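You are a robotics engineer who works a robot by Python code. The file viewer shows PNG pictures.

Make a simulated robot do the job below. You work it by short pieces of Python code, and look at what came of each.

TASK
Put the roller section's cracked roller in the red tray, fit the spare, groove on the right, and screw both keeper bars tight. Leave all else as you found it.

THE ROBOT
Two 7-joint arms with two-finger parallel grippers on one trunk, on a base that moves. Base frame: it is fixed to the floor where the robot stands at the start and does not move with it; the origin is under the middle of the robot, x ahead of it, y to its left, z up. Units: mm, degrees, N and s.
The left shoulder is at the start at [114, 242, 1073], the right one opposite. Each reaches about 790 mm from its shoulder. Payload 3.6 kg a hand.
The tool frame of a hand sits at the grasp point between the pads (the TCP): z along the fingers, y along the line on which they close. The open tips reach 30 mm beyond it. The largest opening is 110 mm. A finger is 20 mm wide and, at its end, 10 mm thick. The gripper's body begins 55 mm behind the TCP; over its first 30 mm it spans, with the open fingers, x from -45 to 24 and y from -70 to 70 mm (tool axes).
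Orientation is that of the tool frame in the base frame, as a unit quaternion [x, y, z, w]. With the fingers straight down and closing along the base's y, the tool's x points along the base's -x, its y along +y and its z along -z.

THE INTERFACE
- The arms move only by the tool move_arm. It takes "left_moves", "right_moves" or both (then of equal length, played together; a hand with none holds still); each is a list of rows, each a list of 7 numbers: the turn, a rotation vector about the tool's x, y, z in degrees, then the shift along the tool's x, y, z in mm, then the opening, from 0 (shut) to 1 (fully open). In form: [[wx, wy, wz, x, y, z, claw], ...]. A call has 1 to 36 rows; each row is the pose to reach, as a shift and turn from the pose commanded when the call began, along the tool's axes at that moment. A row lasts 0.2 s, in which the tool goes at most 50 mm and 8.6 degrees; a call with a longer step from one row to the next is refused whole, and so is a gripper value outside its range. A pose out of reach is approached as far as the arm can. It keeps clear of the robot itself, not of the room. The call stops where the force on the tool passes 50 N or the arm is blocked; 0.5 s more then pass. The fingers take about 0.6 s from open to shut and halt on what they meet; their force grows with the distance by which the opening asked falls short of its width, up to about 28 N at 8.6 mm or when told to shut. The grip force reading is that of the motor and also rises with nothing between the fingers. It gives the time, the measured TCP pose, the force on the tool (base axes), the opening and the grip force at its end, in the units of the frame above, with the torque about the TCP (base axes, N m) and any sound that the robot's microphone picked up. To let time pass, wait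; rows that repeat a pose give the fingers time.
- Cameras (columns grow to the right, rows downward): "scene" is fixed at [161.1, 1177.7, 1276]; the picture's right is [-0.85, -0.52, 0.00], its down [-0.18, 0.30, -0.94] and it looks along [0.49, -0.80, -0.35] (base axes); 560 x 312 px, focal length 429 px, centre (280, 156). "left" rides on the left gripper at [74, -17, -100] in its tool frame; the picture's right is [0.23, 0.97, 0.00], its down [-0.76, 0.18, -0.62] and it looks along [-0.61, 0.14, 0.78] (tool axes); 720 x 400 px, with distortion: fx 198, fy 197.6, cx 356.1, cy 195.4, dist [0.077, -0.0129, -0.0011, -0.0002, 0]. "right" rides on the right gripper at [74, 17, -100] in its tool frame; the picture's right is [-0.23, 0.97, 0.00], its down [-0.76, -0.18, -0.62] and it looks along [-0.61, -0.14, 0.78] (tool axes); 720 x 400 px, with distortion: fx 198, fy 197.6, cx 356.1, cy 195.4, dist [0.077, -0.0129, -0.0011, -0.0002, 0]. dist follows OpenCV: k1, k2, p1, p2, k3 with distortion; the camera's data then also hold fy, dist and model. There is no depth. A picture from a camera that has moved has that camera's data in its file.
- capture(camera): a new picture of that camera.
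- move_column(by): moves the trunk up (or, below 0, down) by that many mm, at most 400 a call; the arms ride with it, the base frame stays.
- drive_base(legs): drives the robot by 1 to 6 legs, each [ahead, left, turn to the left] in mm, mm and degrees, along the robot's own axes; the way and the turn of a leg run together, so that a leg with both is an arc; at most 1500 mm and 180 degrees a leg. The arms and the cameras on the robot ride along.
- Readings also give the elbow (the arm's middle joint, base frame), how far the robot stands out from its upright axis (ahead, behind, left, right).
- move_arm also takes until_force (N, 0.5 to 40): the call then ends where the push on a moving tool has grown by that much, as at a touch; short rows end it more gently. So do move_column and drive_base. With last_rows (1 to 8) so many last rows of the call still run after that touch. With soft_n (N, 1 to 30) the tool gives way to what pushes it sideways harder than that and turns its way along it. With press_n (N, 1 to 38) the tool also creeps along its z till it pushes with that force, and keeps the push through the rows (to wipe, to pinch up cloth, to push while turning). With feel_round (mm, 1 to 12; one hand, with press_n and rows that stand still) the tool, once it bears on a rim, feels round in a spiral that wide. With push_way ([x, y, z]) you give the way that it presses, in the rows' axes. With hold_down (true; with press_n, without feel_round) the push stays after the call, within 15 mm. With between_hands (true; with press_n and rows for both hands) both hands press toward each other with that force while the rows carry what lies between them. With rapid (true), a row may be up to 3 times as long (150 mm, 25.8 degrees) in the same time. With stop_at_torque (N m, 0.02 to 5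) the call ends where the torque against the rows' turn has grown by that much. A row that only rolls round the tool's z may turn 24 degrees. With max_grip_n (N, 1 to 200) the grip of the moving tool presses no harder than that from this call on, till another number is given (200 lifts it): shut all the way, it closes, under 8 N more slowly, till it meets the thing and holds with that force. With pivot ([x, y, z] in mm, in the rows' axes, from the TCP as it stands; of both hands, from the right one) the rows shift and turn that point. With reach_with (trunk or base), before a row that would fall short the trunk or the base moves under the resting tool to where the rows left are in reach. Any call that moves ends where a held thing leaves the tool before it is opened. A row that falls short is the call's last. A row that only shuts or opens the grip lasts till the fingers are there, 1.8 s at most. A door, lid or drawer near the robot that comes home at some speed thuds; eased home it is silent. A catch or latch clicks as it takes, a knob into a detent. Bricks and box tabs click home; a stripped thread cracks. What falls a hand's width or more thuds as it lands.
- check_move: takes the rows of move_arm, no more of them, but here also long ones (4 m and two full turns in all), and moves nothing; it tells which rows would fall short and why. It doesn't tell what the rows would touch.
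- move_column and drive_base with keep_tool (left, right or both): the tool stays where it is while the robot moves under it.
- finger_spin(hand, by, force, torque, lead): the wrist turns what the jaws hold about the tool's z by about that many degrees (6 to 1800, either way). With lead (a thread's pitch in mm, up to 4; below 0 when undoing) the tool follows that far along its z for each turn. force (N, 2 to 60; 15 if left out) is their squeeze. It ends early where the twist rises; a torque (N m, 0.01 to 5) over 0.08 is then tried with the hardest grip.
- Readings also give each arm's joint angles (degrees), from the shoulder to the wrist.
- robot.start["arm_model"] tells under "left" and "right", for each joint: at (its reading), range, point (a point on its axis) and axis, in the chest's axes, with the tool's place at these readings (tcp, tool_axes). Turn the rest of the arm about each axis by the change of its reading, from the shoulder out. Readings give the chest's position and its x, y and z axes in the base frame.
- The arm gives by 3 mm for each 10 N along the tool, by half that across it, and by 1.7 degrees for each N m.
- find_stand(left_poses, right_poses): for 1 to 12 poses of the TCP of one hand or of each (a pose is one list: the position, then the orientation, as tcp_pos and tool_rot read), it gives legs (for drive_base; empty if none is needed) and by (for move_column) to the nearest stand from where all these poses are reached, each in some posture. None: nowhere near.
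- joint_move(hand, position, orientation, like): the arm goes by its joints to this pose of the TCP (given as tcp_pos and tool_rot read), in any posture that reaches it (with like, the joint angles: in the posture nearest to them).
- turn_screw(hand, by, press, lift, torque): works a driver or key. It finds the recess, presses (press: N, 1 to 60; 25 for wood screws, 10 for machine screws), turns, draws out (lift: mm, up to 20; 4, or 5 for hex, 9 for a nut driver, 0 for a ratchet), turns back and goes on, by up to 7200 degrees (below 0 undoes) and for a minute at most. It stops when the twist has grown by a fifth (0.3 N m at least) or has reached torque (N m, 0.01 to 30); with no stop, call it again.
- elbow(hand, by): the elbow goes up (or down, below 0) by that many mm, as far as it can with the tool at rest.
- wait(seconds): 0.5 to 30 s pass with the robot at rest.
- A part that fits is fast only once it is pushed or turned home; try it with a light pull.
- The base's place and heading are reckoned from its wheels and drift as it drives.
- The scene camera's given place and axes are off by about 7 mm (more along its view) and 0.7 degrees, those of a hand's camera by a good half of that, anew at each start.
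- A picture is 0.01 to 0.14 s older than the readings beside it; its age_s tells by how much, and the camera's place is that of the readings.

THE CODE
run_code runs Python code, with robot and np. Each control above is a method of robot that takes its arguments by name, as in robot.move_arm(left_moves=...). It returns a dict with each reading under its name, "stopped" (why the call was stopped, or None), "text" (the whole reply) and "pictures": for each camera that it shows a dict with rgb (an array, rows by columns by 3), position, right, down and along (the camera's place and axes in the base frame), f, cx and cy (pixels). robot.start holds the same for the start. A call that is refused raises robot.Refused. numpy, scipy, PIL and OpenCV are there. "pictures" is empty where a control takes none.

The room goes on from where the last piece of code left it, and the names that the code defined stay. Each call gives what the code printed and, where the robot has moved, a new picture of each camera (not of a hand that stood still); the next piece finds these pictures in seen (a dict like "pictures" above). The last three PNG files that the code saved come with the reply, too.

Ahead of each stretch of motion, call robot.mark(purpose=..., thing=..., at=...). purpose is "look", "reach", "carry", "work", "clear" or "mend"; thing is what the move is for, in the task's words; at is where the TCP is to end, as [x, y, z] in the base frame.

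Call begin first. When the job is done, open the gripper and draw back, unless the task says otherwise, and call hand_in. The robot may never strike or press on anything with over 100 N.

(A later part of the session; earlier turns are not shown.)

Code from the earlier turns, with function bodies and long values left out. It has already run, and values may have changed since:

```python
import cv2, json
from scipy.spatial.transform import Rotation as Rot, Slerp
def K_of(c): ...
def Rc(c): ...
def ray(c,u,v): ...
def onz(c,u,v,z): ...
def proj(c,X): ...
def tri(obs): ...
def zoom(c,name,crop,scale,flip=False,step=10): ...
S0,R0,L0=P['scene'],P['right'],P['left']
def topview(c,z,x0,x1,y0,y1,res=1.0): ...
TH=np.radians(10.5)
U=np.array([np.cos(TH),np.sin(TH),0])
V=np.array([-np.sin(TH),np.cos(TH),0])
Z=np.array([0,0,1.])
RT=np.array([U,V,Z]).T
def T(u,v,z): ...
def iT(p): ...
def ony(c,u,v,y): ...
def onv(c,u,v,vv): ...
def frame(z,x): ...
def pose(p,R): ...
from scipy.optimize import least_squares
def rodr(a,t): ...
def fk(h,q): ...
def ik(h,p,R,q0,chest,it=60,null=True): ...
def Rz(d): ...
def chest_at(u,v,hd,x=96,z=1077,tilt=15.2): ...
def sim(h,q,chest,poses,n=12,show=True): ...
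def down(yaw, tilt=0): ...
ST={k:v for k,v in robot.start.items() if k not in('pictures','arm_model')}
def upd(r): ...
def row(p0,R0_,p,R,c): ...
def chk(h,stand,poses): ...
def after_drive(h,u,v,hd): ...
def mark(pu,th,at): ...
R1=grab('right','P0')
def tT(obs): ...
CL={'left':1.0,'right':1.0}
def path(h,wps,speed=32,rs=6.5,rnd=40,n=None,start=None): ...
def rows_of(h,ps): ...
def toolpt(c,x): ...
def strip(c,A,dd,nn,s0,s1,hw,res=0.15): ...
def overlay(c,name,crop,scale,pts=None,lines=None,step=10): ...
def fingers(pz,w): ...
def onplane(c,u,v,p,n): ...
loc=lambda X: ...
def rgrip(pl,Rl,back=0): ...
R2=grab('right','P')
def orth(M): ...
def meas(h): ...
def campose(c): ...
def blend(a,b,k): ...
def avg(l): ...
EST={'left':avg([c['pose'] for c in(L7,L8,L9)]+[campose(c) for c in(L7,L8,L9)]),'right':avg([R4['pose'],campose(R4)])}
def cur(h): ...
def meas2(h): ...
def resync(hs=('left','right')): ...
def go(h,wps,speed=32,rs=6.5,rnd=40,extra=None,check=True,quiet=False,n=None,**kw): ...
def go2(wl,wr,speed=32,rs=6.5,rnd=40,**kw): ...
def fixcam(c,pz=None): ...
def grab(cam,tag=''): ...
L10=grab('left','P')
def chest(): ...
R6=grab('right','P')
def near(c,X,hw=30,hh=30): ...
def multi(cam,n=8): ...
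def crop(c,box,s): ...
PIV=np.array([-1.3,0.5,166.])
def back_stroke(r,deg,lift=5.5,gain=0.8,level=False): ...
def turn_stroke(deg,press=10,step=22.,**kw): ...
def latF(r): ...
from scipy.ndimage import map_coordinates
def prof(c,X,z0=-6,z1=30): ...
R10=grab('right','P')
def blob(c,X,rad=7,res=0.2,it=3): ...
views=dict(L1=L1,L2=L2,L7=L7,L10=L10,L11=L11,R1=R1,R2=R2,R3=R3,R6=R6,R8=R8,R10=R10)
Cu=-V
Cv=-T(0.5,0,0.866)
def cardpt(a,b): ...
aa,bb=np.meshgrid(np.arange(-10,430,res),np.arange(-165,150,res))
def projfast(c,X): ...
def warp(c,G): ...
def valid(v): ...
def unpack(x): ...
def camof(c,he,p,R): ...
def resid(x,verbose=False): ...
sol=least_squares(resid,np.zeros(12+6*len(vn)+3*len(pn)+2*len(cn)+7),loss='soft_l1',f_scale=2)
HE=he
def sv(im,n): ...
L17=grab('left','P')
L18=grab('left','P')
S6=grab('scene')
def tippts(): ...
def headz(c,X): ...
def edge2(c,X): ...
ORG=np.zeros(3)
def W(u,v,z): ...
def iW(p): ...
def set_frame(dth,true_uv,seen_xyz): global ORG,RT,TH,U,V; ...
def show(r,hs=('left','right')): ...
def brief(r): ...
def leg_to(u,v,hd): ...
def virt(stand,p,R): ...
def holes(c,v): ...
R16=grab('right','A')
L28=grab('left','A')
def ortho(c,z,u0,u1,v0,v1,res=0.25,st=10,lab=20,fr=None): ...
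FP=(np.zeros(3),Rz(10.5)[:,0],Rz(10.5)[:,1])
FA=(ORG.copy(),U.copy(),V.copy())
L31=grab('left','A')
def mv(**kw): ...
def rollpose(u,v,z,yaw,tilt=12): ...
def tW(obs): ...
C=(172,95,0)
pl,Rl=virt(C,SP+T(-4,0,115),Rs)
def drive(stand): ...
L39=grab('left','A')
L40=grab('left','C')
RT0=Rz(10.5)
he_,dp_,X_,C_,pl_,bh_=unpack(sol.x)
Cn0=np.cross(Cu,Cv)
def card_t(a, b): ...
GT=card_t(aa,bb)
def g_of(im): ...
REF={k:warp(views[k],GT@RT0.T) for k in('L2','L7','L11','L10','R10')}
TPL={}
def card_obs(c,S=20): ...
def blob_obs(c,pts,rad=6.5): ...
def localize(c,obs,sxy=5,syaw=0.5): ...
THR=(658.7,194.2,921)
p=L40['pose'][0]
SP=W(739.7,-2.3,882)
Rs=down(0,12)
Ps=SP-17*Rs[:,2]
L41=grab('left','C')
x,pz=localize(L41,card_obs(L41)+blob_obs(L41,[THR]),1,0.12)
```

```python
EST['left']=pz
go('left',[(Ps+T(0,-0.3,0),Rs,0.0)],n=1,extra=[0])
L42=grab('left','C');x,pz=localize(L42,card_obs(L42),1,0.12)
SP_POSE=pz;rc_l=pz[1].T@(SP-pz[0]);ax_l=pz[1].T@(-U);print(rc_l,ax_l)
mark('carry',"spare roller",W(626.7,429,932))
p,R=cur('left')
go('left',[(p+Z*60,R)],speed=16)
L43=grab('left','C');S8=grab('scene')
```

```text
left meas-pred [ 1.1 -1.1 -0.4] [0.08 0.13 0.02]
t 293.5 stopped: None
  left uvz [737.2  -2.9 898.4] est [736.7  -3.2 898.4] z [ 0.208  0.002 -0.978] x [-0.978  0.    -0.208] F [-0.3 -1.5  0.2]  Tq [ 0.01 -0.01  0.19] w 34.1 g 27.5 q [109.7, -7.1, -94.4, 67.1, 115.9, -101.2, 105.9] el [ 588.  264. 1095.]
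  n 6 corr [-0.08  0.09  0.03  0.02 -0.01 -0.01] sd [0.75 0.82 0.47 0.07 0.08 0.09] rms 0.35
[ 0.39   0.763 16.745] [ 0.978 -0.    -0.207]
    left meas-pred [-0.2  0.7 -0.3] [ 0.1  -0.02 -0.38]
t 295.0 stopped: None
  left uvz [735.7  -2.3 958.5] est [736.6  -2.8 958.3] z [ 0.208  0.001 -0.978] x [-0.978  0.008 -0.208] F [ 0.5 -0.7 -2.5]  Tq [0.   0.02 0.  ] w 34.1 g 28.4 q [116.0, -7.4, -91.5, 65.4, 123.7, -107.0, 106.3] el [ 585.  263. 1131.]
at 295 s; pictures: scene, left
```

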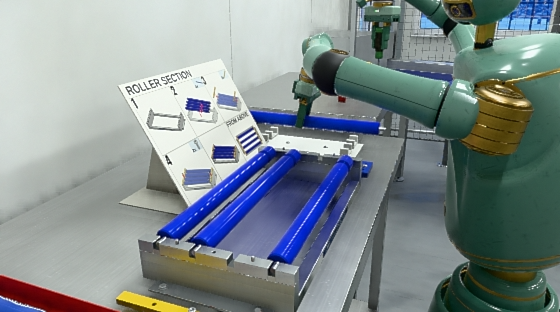

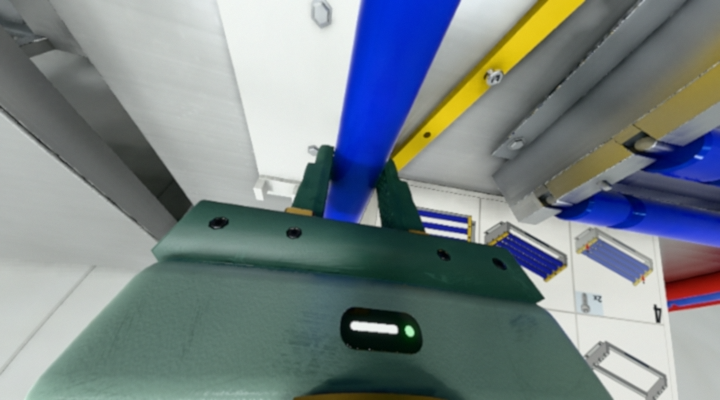

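```python
rc_l[1]=0
wps=[rollpose(738,-2,978,-10),rollpose(732,20,982,-30),rollpose(695,160,982,-68),rollpose(626.7,426,975,-90),rollpose(626.7,426,945,-90)]
go('left',wps,speed=30,rs=5.5,rnd=35)
L44=grab('left','C');S9=grab('scene')
x,pz=localize(L44,card_obs(L44),1.2,0.15)
def edges(c,u0,z,vs,hw=28):
    """silhouette edges of a roller lying along v, as pixels"""
    out=[]
    for v in vs:
        us=np.arange(u0-hw,u0+hw,0.1);G=ORG+us[:,None]*U+v*V+z*Z;a,b=projfast(c,G)
        im=c['rgb'].astype(float);bl=map_coordinates((im[...,2]-im[...,0])/(im[...,2]+im[...,0]+10),[b,a],order=1)
        g=np.gradient(np.convolve(bl,np.ones(9)/9,'same'));n=len(us)//2
        i=10+np.argmax(g[10:n-80]);j=n+80+np.argmin(g[n+80:-10]);out.append((v,us[i],us[j]))
    return np.array(out)
c=fixcam(L44,pz)
sv(ortho(c,915,520,800,250,560,0.3),'a.png')
p,R=pz;print('ends',iW(p+R@(rc_l+220*ax_l)),iW(p+R@(rc_l-220*ax_l)))
zoom(S9,'b.png',(170,205,310,285),10,step=5)
```

```text
left meas-pred [-1.  -0.7 -2.3] [ 0.25 -0.18  0.14]
t 300.1 stopped: None
  left uvz [624.9 428.8 958.7] est [625.7 428.4 959.2] z [ 0.003 -0.203 -0.979] x [-0.002  0.979 -0.203] F [-0.1 -0.5 -2.9]  Tq [ 0.02  0.02 -0.01] w 34.1 g 27.5 q [88.6, 72.7, -56.6, 114.2, 145.3, -124.4, -4.0] el [ 395.  619. 1054.]
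  n 10 corr [ 2.21  0.49  0.42 -0.   -0.01  0.04] sd [0.63 0.6  0.43 0.08 0.08 0.12] rms 0.24
ends [627.242 645.833 943.841] [628.634 205.837 942.438]
at 300 s; pictures: scene, left, a.png, b.png
```

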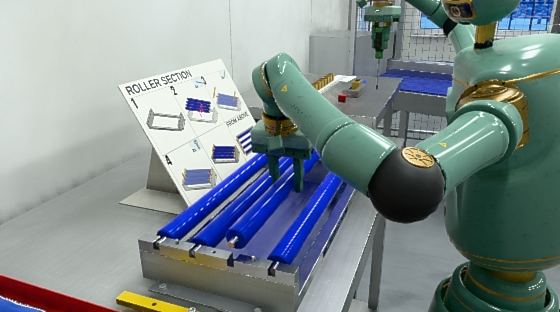

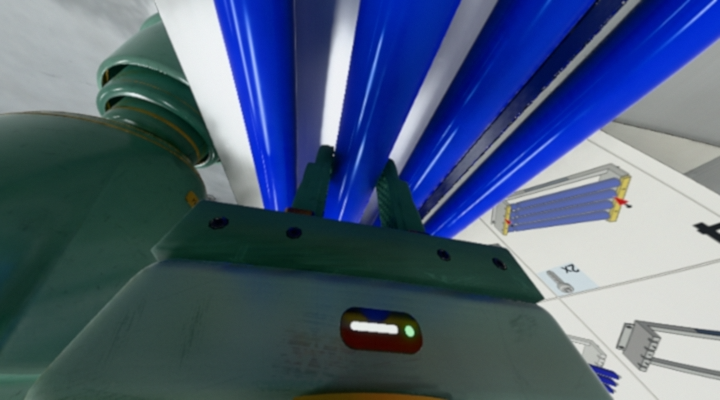

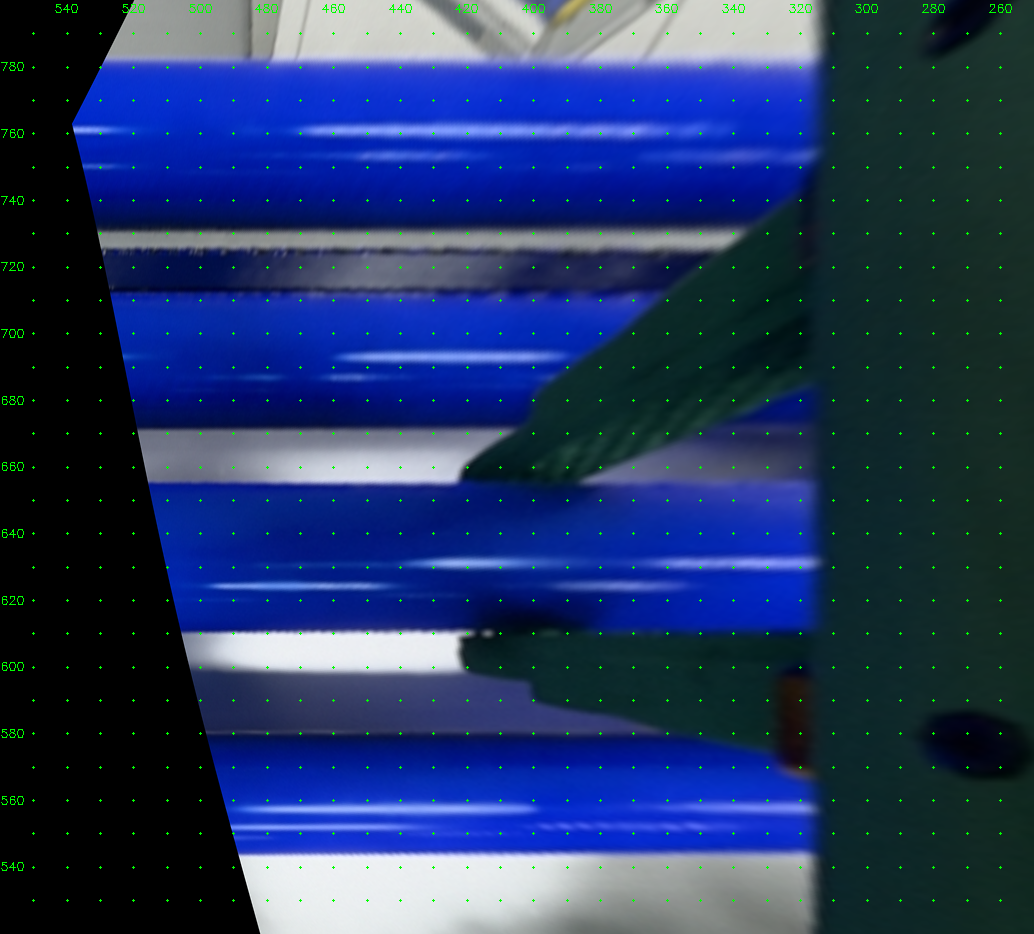

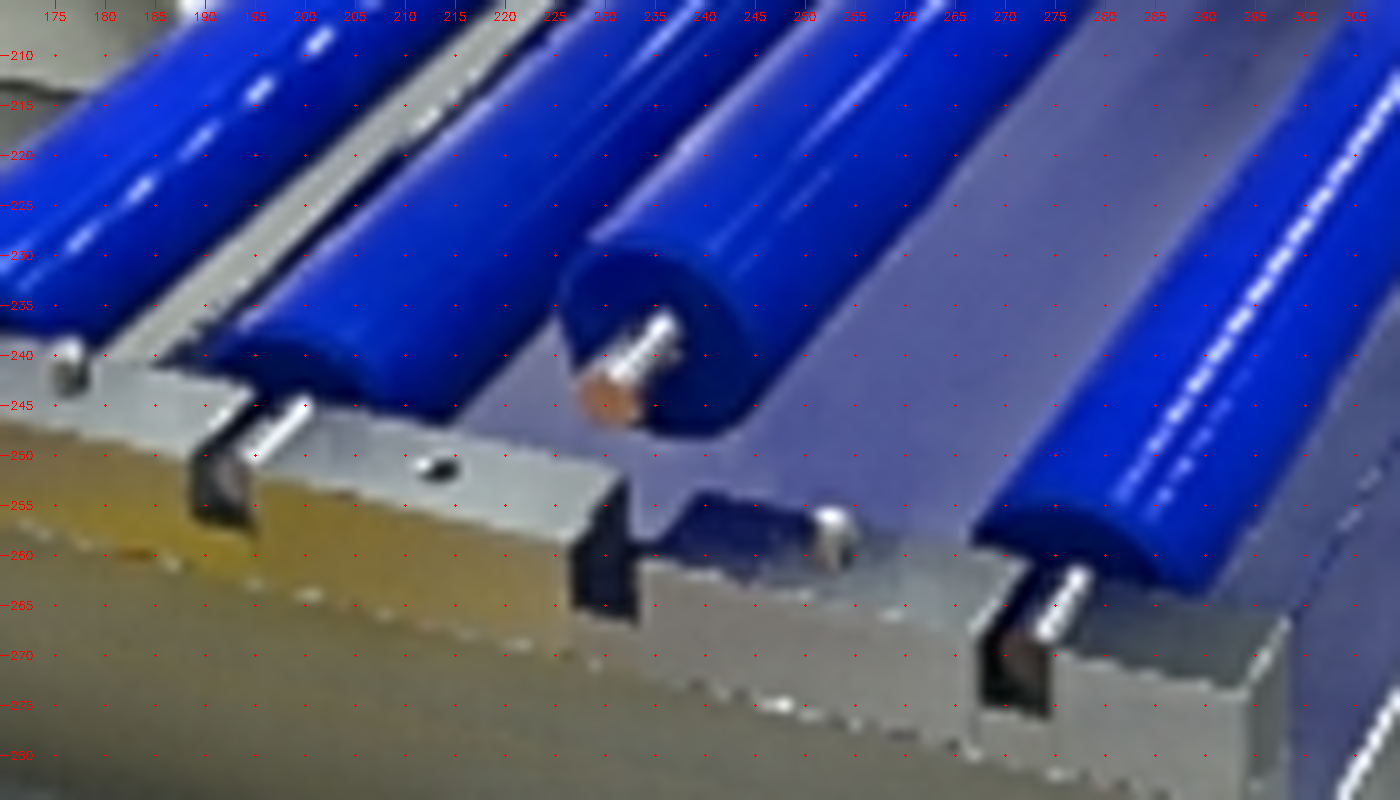

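```python
# shift the frame by half of the correction, the rest is reading noise
p=L44['pose'][0];set_frame(0,(iW(p)+0.6*x[:3])[:2],p)
EST['left']=(p+RT@(x[:3]*[0.4,0.4,1]),pz[1])
r=go('left',[rollpose(626.7,426,939.5,-90),rollpose(626.7,426,911,-90)],speed=3,rnd=1,until_force=4.5)
L45=grab('left','C');S10=grab('scene')
x,pz=localize(L45,card_obs(L45),1.2,0.15)
p,R=pz;print('ends',iW(p+R@(rc_l+220*ax_l)),iW(p+R@(rc_l-220*ax_l)))
zoom(S10,'b.png',(170,205,310,285),10,step=5)
sv(np.vstack([crop(c,(250,130,370,180),10) for c in(S6,S10)]),'a.png')
```

```text
TH 9.802740286894199 ORG [-2.759  6.526  0.   ]
t 303.1 stopped: stopped in row 12 (left hand): the force on the tool changed by as much as was asked; the commanded pose now lies on the row's line, as far along as the tool got
  left uvz [626.1 430.5 931.8] est [626.2 429.8 932.3] z [ 0.003 -0.208 -0.978] x [-0.001  0.978 -0.208] F [ 0.4  0.6 -0.9]  Tq [ 0.19 -0.    0.14] w 34.1 g 27.5 q [83.3, 73.8, -56.0, 115.3, 139.4, -118.7, -8.6] el [ 390.  625. 1049.]
  n 6 corr [ 0.24 -0.39 -0.52  0.01  0.03 -0.  ] sd [0.7  0.6  0.45 0.08 0.09 0.12] rms 0.15
ends [626.13  646.305 915.029] [626.865 206.305 915.579]
at 303 s; pictures: scene, left, b.png, a.png
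```

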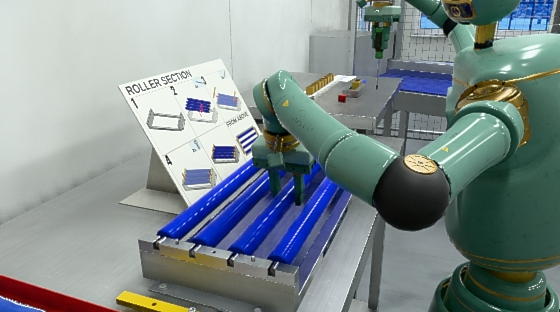

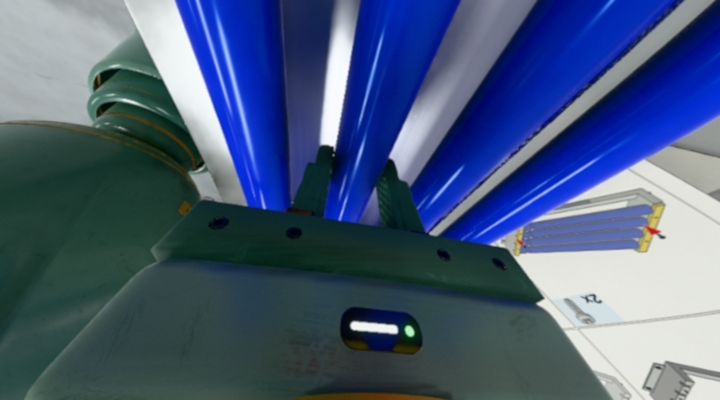

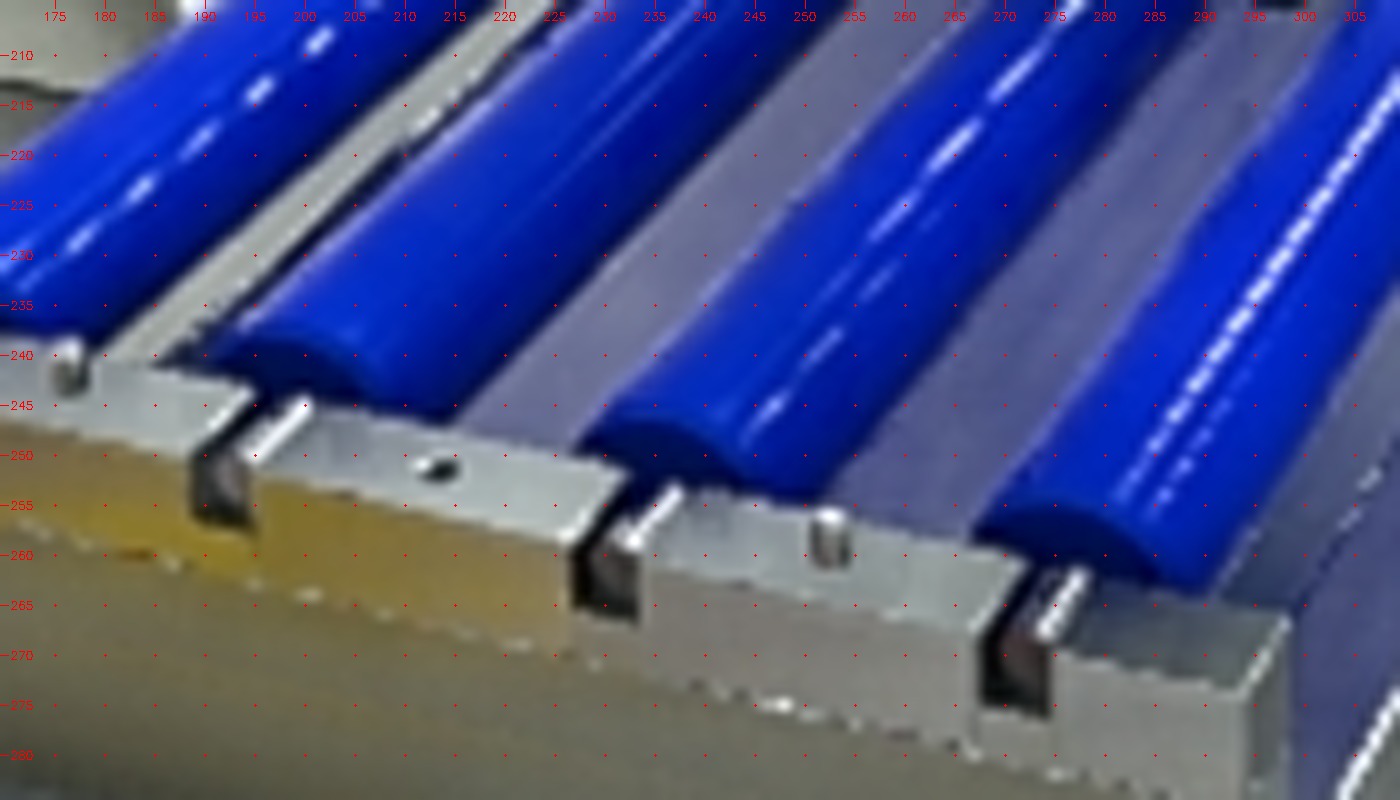

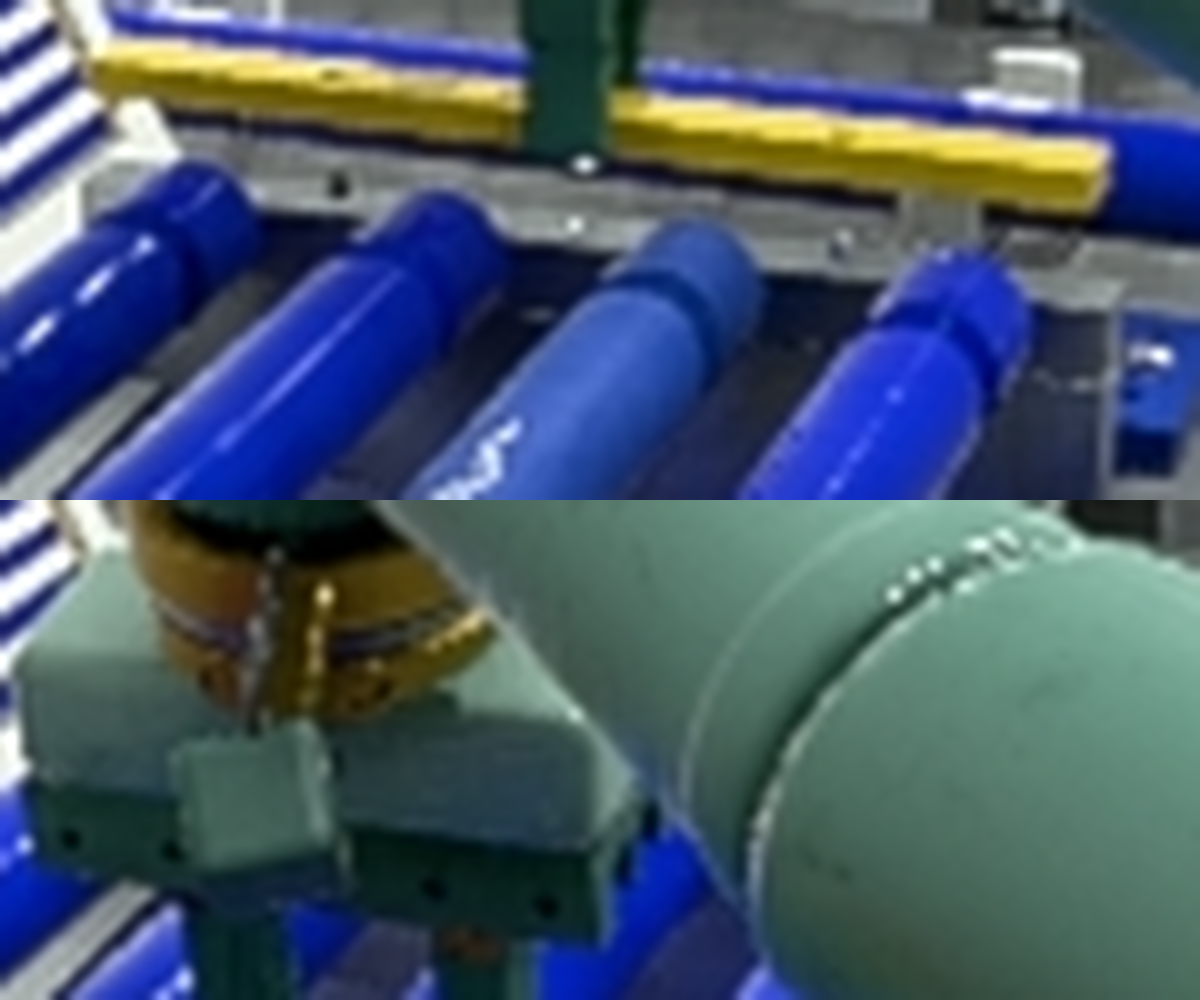

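```python
p,R=cur('left');CL['left']=0.43
PB=W(685.6,93.2,882.6);RB=down(-19)
mark('clear',"spare roller",p+Z*65)
ps=[(p,R,0.43)]+path('left',[(p+Z*62,R,0.43),(W(635,390,1000),down(-80,10),0.4)],rnd=20)
r=mv(left_moves=rows_of('left',ps));show(r,('left',))
mark('reach',"right keeper bar",PB)
go('left',[(PB+Z*112,RB,0.36),(PB+Z*22,RB,0.34)],rnd=40)
L46=grab('left','C');S11=grab('scene')
x,pz=localize(L46,card_obs(L46)+blob_obs(L46,[THR]),1.2,0.15)
c=fixcam(L46,pz);db=-RB[:,0]
print([iW(b[2]).round(1) if b else None for b in [blob(c,W(685.6,93.2,860)+s*db) for s in(-64,64)]],[iW(W(685.6,93.2,860)+s*db) for s in(-64,64)])
sv(ortho(c,921,560,760,160,280,0.2),'b.png')
sv(np.vstack([crop(c,(250,130,370,180),10) for c in(S6,S11)]),'a.png')
```

```text
left meas-pred [-0.6 -0.1  0.2] [-0.28  0.33 -0.07]
t 305.0 stopped: None
  left uvz [634.2 389.7 999.5] est [ 634.7  389.9 1000.1] z [ 0.024 -0.176 -0.984] x [-0.171  0.969 -0.178] F [0.1 1.  1.1]  Tq [-0.02 -0.03  0.  ] w 44.5 g 0.1 q [100.2, 65.7, -62.0, 114.2, 151.0, -130.3, 18.3] el [ 438.  607. 1074.]
    left meas-pred [-0.8 -0.4  0.8] [-0.01  0.15 -0.16]
t 308.3 stopped: None
  left uvz [683.8  92.6 905.5] est [685.2  93.  905. ] z [-0.002  0.001 -1.   ] x [-0.944  0.329  0.002] F [-0.1 -0.3  0.5]  Tq [-0.03 -0.   -0.02] w 38.4 g 0.1 q [109.4, 11.8, -91.3, 89.7, 129.3, -108.8, 93.4] el [ 595.  368. 1094.]
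   blob (658.7, 194.2, 921) [659.7 193.7 921. ]
  n 5 corr [-1.29  0.54 -0.1  -0.07  0.05 -0.25] sd [0.28 0.48 0.5  0.1  0.09 0.08] rms 0.4
[array([625.4, 114.1, 860. ]), array([745.5,  72.7, 860. ])] [array([625.087, 114.036, 860.   ]), array([746.113,  72.364, 860.   ])]
at 308 s; pictures: scene, left, b.png, a.png
```

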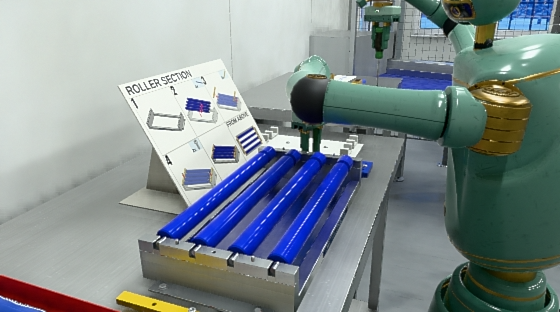

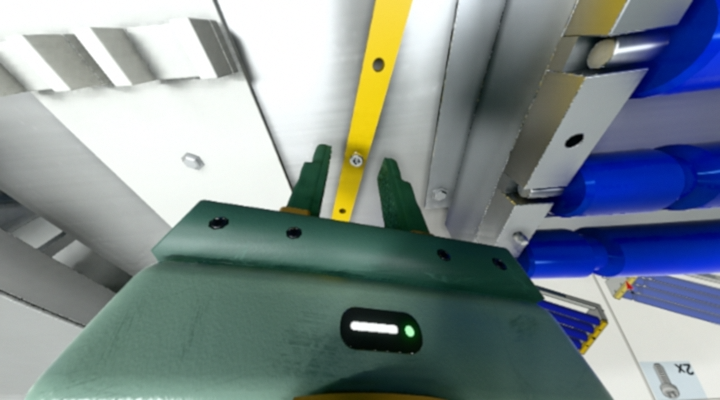

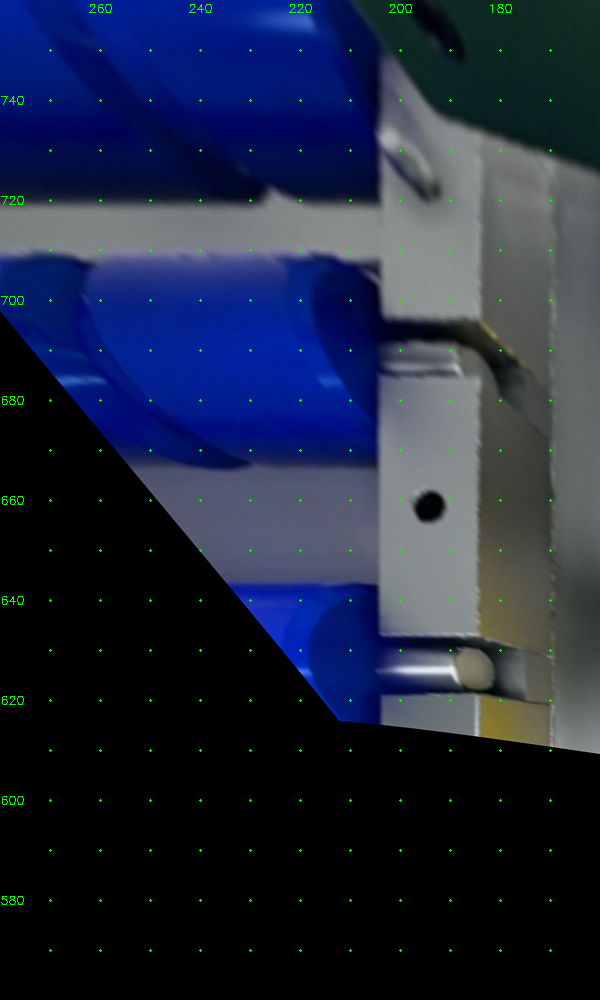

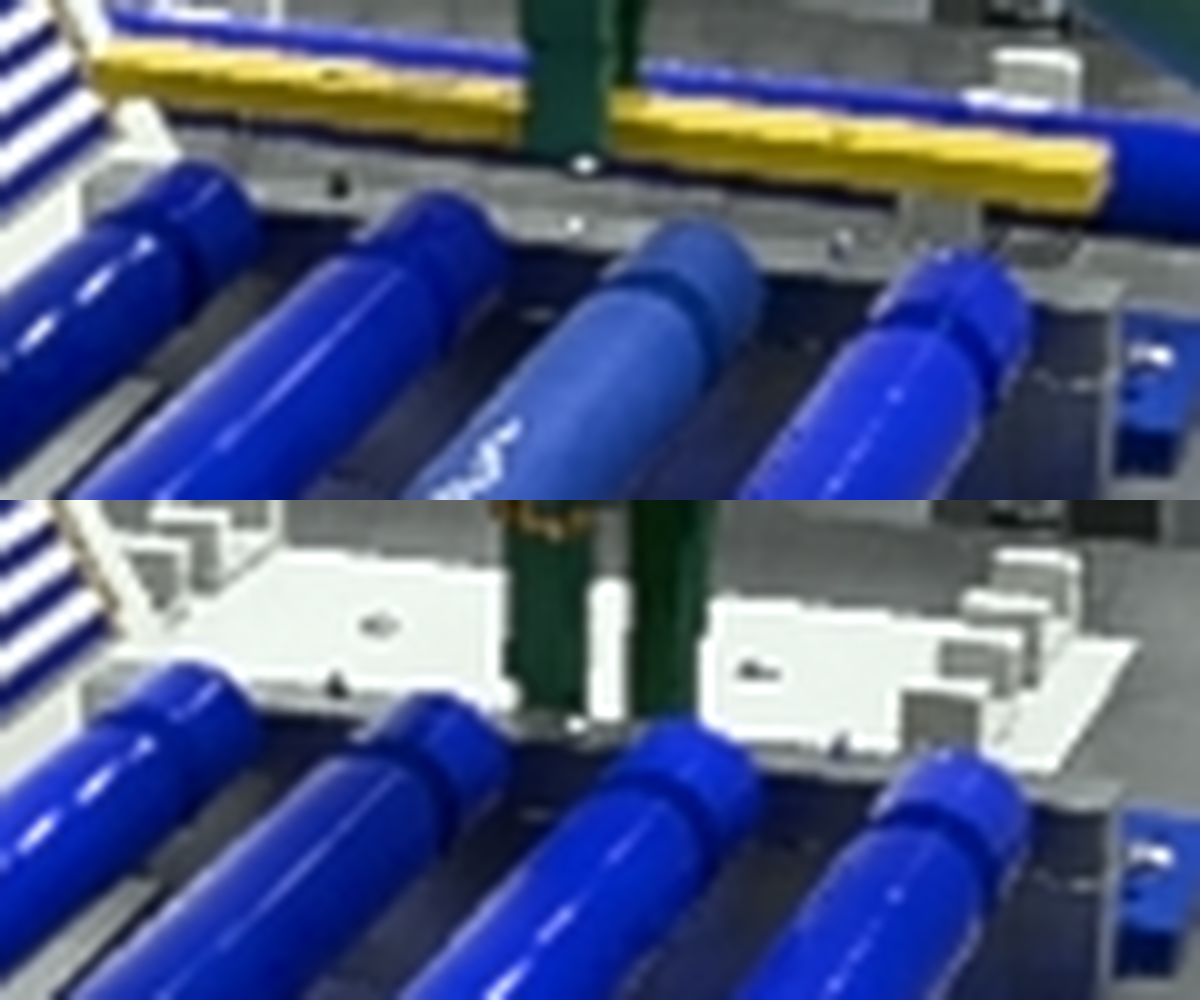

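```python
EST['left']=pz
go('left',[(PB,RB,0.28)],speed=10,extra=[0,0])
L47=grab('left','C')
def hole_in_hand(c):
    p,R=c['pose'];b=blob(c,p+R@np.array([64,0,22.8]),it=5);return R.T@(b[2]-p)
print(hole_in_hand(L18),hole_in_hand(L47))
BARR=W(658.7,194.2,931)
mark('carry',"right keeper bar",BARR+Z*22.8)
p,R=cur('left')
go('left',[(p+Z*98,R),(BARR+Z*48,down(0)),(BARR+Z*40,down(0))],speed=24,rnd=25)
L48=grab('left','C');print(hole_in_hand(L48))
def rel_obs(cref,Rref,oref,c,pts,hw=13,S=9):
    """landmarks of a reference picture (pixel, height) found again in c"""
    out=[];g0=cv2.cvtColor(cref['rgb'],cv2.COLOR_RGB2GRAY).astype('f4');g1=cv2.cvtColor(c['rgb'],cv2.COLOR_RGB2GRAY).astype('f4')
    for u,v,z in pts:
        Xt=Rref.T@(onz(cref,u,v,z)-oref);q=proj(c,W(*Xt))[0]
        sc=np.linalg.norm(onz(cref,u,v,z)-cref['position'])/np.linalg.norm(W(*Xt)-c['position'])
        a=np.arange(-hw,hw+.01,0.25);b=np.arange(-hw-S,hw+S+.01,0.25)
        tp=map_coordinates(g0,np.meshgrid(v+a,u+a,indexing='ij'),order=3,mode='nearest');im=map_coordinates(g1,np.meshgrid(q[1]+b*sc,q[0]+b*sc,indexing='ij'),order=3,mode='nearest')
        m=cv2.matchTemplate(im,tp,cv2.TM_CCOEFF_NORMED);i,j=np.unravel_index(m.argmax(),m.shape);d=np.array([j/4-S,i/4-S])*sc
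        print('   ',(u,v),Xt.round(0),round(float(m.max()),2),d.round(1))
        if m.max()>0.85: out.append((Xt,q+d,0.35))
    return out
obs=rel_obs(L18,RT0,np.zeros(3),L48,[(348,17,857),(490,45,918),(437,108,918),(437,138,918),(104,224,882),(412,178,918)])
x,pz=localize(L48,obs,1.2,0.15)
print(iW(pz[0]),iT(pz[1][:,0]),'ref',RT0.T@L18['pose'][0],RT0.T@L18['pose'][1][:,0])
sv(np.vstack([crop(c,(60,0,720,310),2) for c in(L18,L48)]),'a.png')
```

```text
left meas-pred [ 1.6 -1.2  0.9] [-0.25 -0.18  0.4 ]
t 310.5 stopped: None
  left uvz [687.3  92.3 883.6] est [686.4  92.6 883. ] z [ 0.003 -0.005 -1.   ] x [-0.948  0.32  -0.004] F [0.1 0.3 1.1] ('Fm', array([-0.32,  0.23,  0.84])) Tq [0.05 0.03 0.  ] w 18.0 g 28.1 q [106.8, 11.9, -92.0, 89.8, 125.3, -106.7, 92.9] el [ 598.  368. 1081.]
[63.263  0.121 22.799] [63.845 -0.204 22.801]
    left meas-pred [ 1.6 -0.4 -0.6] [ 0.16 -0.11  0.02]
t 313.1 stopped: None
  left uvz [659.1 194.1 969.1] est [659.5 194.  970.7] z [ 0.002  0.002 -1.   ] x [-1.     0.001 -0.002] F [ 1.2  0.8 -0.4]  Tq [-0.03 -0.02  0.01] w 18.0 g 27.8 q [122.1, 30.2, -94.7, 106.0, 140.2, -109.3, 110.2] el [ 556.  464. 1153.]
[63.869 -0.234 22.8  ]
    (348, 17) [579. 170. 857.] 0.97 [-0.5  2.3]
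    (490, 45) [574. 262. 918.] 0.96 [-0.5  1.5]
    (437, 108) [614. 248. 918.] 0.99 [-0.3  2.1]
    (437, 138) [636. 259. 918.] 0.91 [0.8 2.3]
    (104, 224) [860. -97. 882.] 0.99 [2. 2.]
    (412, 178) [678. 255. 918.] 0.93 [-0.3  1. ]
  n 6 corr [-1.24 -0.31 -0.76 -0.01 -0.01 -0.29] sd [0.18 0.24 0.35 0.08 0.08 0.06] rms 0.39
[658.247 193.672 969.936] [-1.     0.005 -0.001] ref [659.021 194.165 975.453] [-1.    -0.002  0.001]
at 313 s; pictures: scene, left, a.png
```

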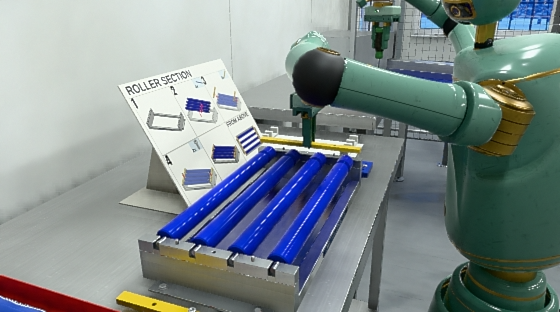

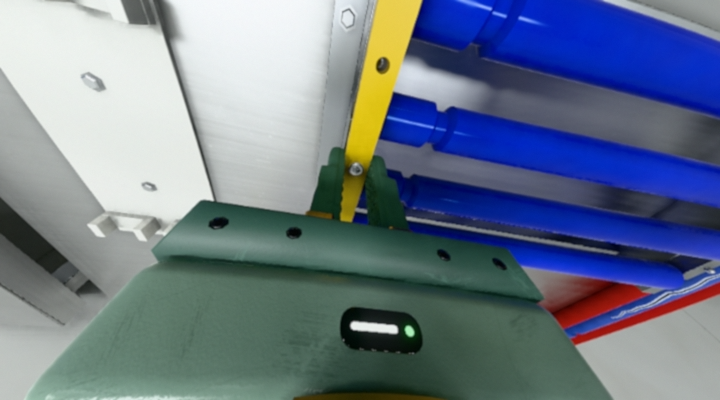

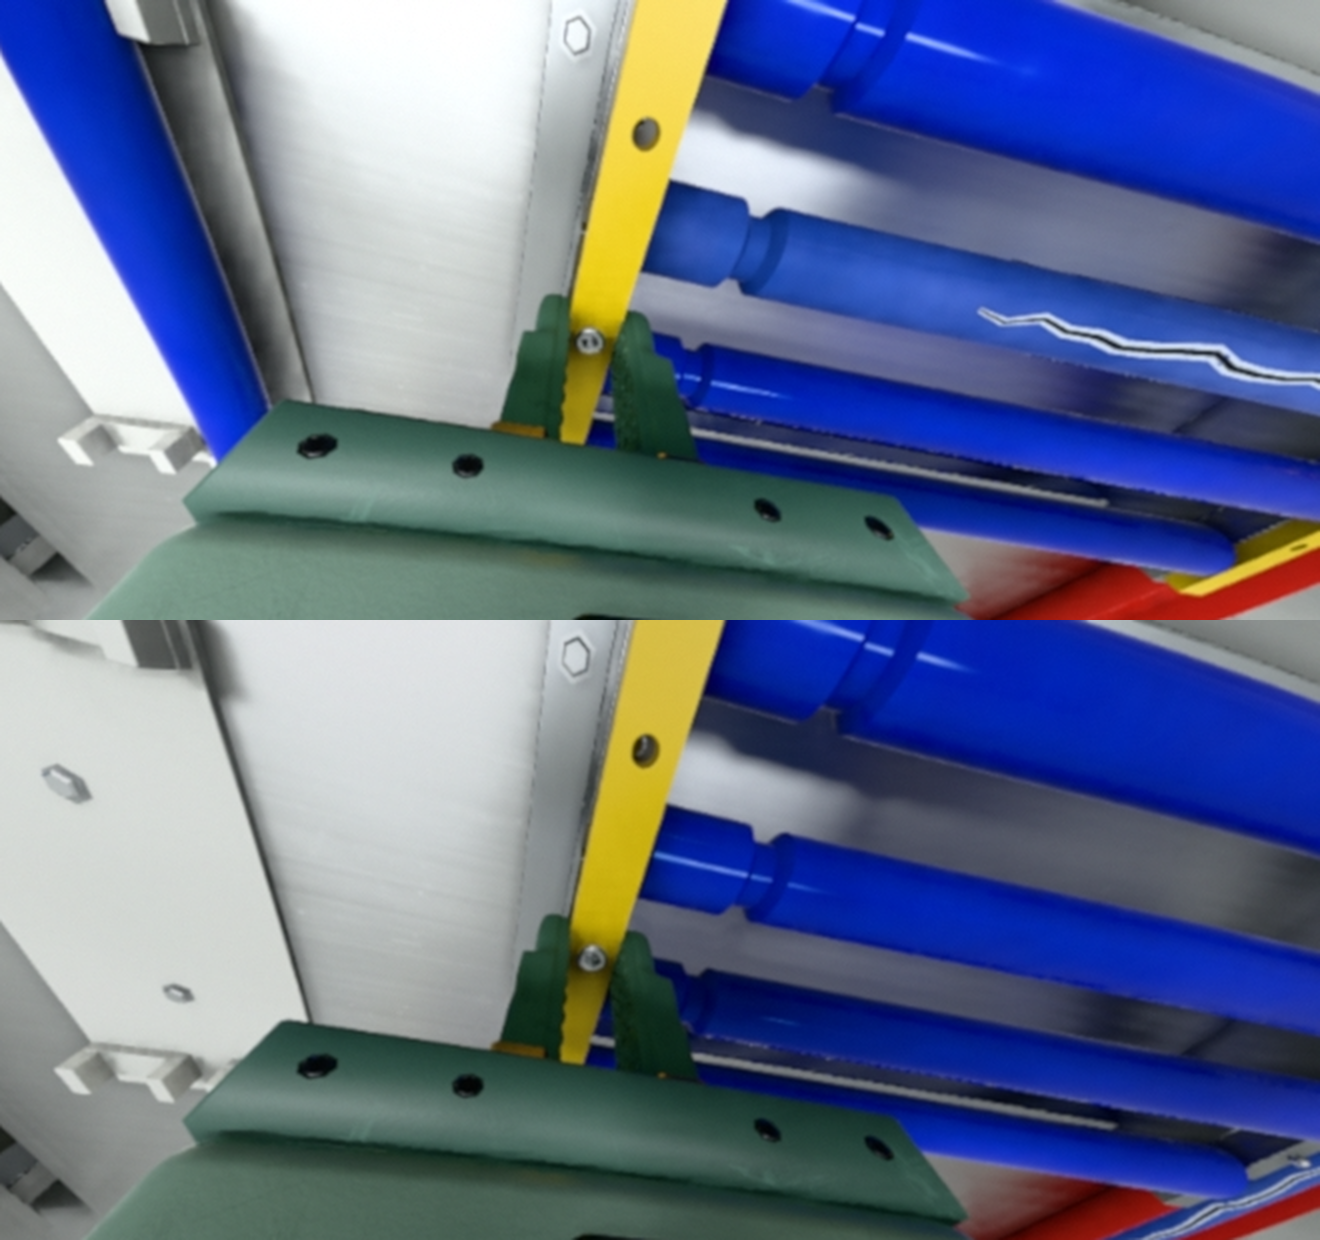

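```python
EST['left']=pz
tg=BARR+T(0,0.2,22.8)
r=go('left',[(tg+Z*13,down(0)),(tg-Z*4,down(0))],speed=2.5,rnd=1,until_force=5)
L49=grab('left','C');S12=grab('scene')
sv(np.hstack([crop(c,(300,30,420,230),5) for c in(L17,L49)]),'a.png')
sv(np.vstack([crop(c,(250,130,370,180),10) for c in(S0,S12)]),'b.png')
```

```text
t 315.7 stopped: stopped in row 10 (left hand): the force on the tool changed by as much as was asked; the commanded pose now lies on the row's line, as far along as the tool got
  left uvz [659.8 194.4 954.8] est [660.2 193.8 955.3] z [ 0.006  0.001 -1.   ] x [-1.     0.001 -0.006] F [-1.4  0.6 -0.6]  Tq [-0.01  0.02  0.  ] w 18.0 g 27.7 q [120.0, 30.4, -95.1, 106.7, 137.2, -107.8, 109.8] el [ 558.  464. 1144.]
at 316 s; pictures: scene, left, a.png, b.png
```

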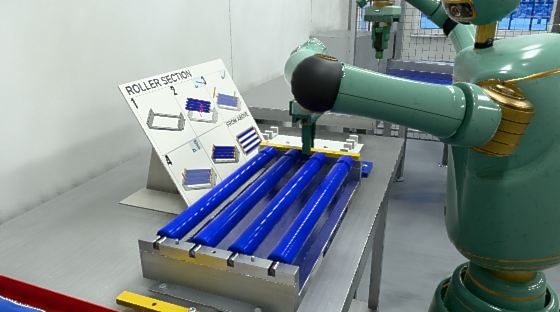

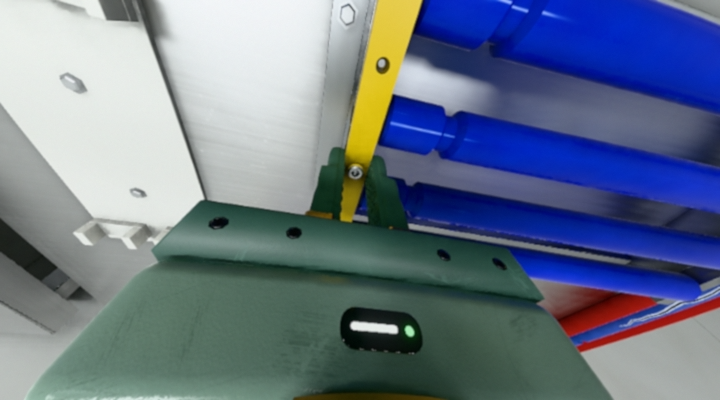

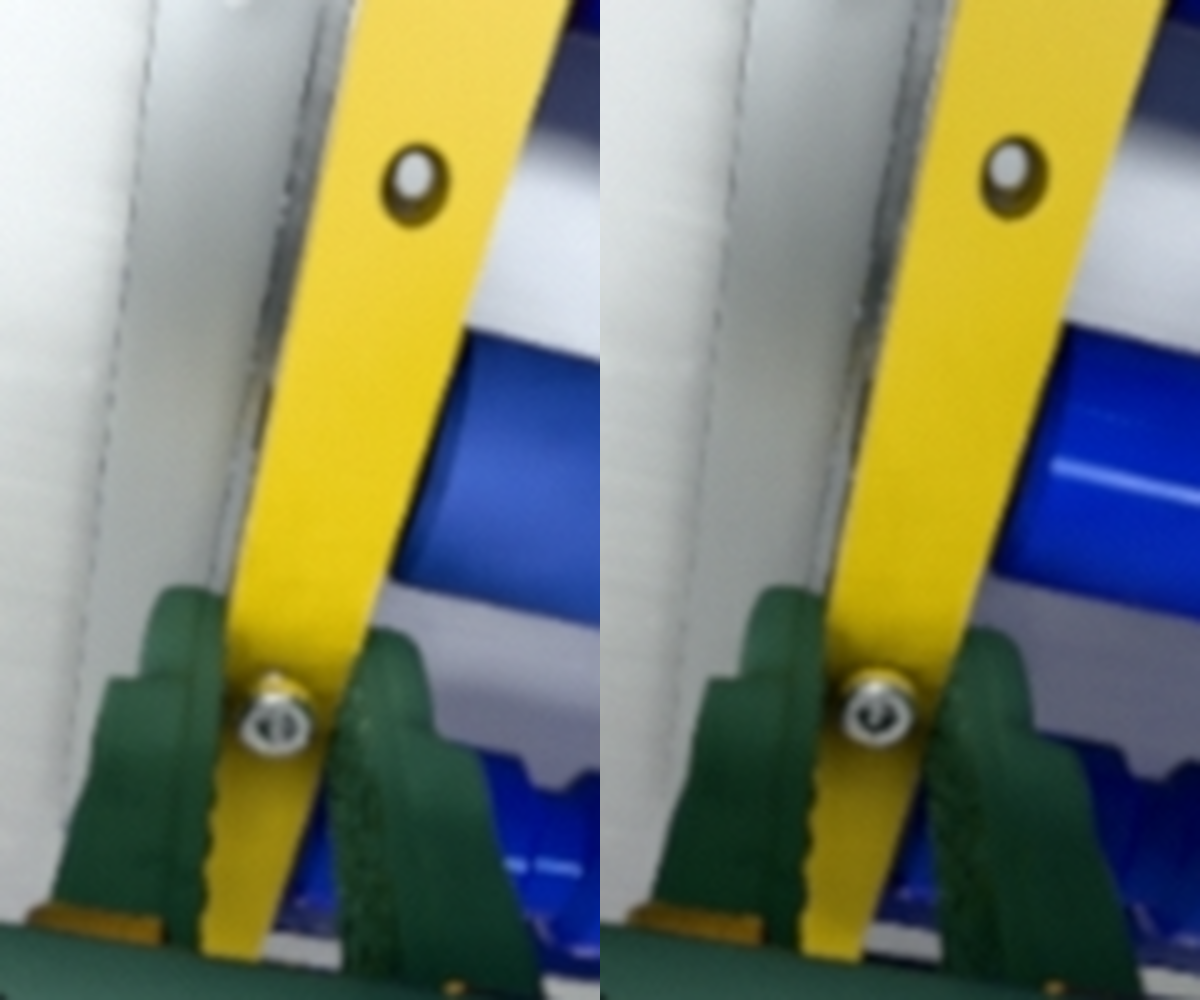

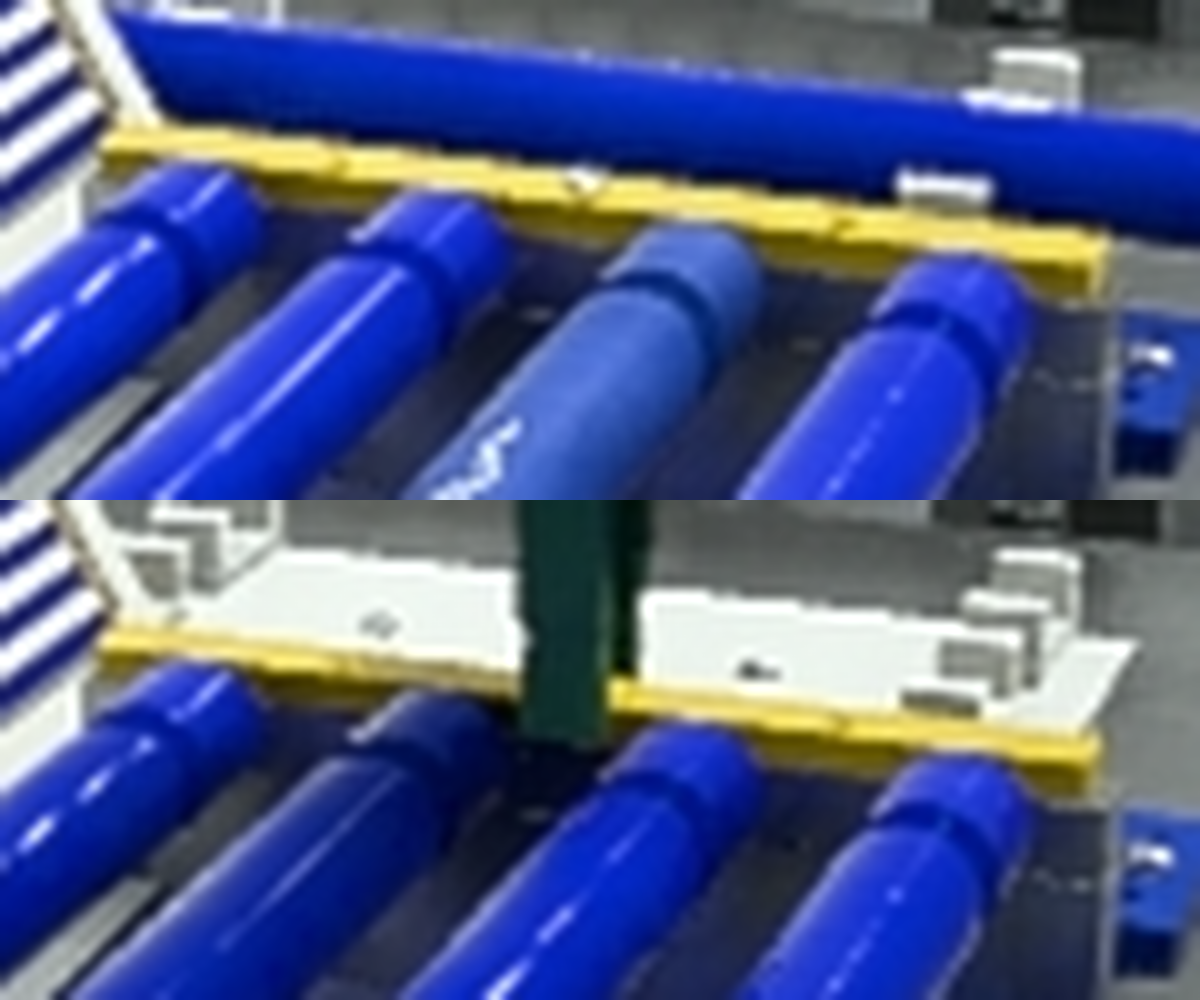

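```python
p,R=cur('left')
go('left',[(p+T(-0.9,0,-1.3),R)],n=1)
L50=grab('left','C')
p,R=cur('left');CL['left']=0.30
mark('clear',"right keeper bar",W(665,390,978))
ps=[(p,R,0.30)]+path('left',[(p+Z*48,R,0.30),(W(662,260,995),R,0.3),(W(665,390,978),R,0.3)],rnd=20)
r=mv(left_moves=rows_of('left',ps));show(r,('left',))
Rr=down(-5);tg=BARR+Z*26-Rr@PIV
mark('carry',"screwdriver to the right keeper bar's screw",tg)
go('right',[(W(640,-60,1148),down(-60)),(tg+Z*18,Rr),(tg,Rr)],rnd=40)
L51=grab('left','C');R19=grab('right','C')
print(holes(L51,194.2),holes(R19,194.2),iW(tippts()[1]))
overlay(L51,'a.png',near(L51,BARR+Z*15,40,40),12,pts=np.vstack([tippts(),BARR+Z*8.5]),step=5)
overlay(R19,'b.png',near(R19,BARR,25,25),18,pts=np.vstack([tippts(),BARR+Z*8.5]),step=5)
sv(np.hstack([crop(c,(300,30,420,230),5) for c in(L49,L50)]),'c.png')
```

```text
left meas-pred [0.4 0.8 0.7] [-0.19 -0.03  0.07]
t 316.2 stopped: None
  left uvz [659.4 194.6 954.6] est [659.5 194.2 954.4] z [ 0.006 -0.003 -1.   ] x [-1.    -0.001 -0.006] F [ 1.3 -0.   2.4]  Tq [ 0.01 -0.24  0.08] w 18.0 g 28.0 q [119.9, 30.7, -95.0, 106.9, 136.9, -107.5, 109.7] el [ 558.  465. 1147.]
    left meas-pred [-0.6  0.2 -1.7] [-0.29  0.44 -0.1 ]
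t 318.8 stopped: None
  left uvz [663.6 390.1 975.5] est [664.7 390.1 977.1] z [-0.003 -0.006 -1.   ] x [-1.     0.001  0.003] F [-0.6 -0.5  0.3]  Tq [ 0.    0.   -0.02] w 33.0 g 0.0 q [123.2, 60.1, -95.5, 109.2, 142.5, -118.9, 89.4] el [ 453.  588. 1126.]
    right meas-pred [-0.6  2.2  0.9] [-0.14  0.11  0.27]
t 323.5 stopped: None
  right uvz [ 657.2  195.7 1123.6] est [ 657.1  194.9 1123.4] z [-0.001 -0.004 -1.   ] x [-0.997  0.083  0.   ] F [ 0.2 -0.4 -1. ]  Tq [ 0.01 -0.   -0.05] w 29.1 g 27.7 q [137.8, -12.4, -89.6, 53.3, -106.7, 129.8, -152.4] el [ 539.  -56. 1235.]
[None, array([723.8, 194.4, 931. ])] [array([596.6, 194.3, 931. ]), array([726.1, 184.3, 931. ])] [658.255 195.124 957.445]
at 324 s; pictures: scene, right, left, a.png, b.png, c.png
```

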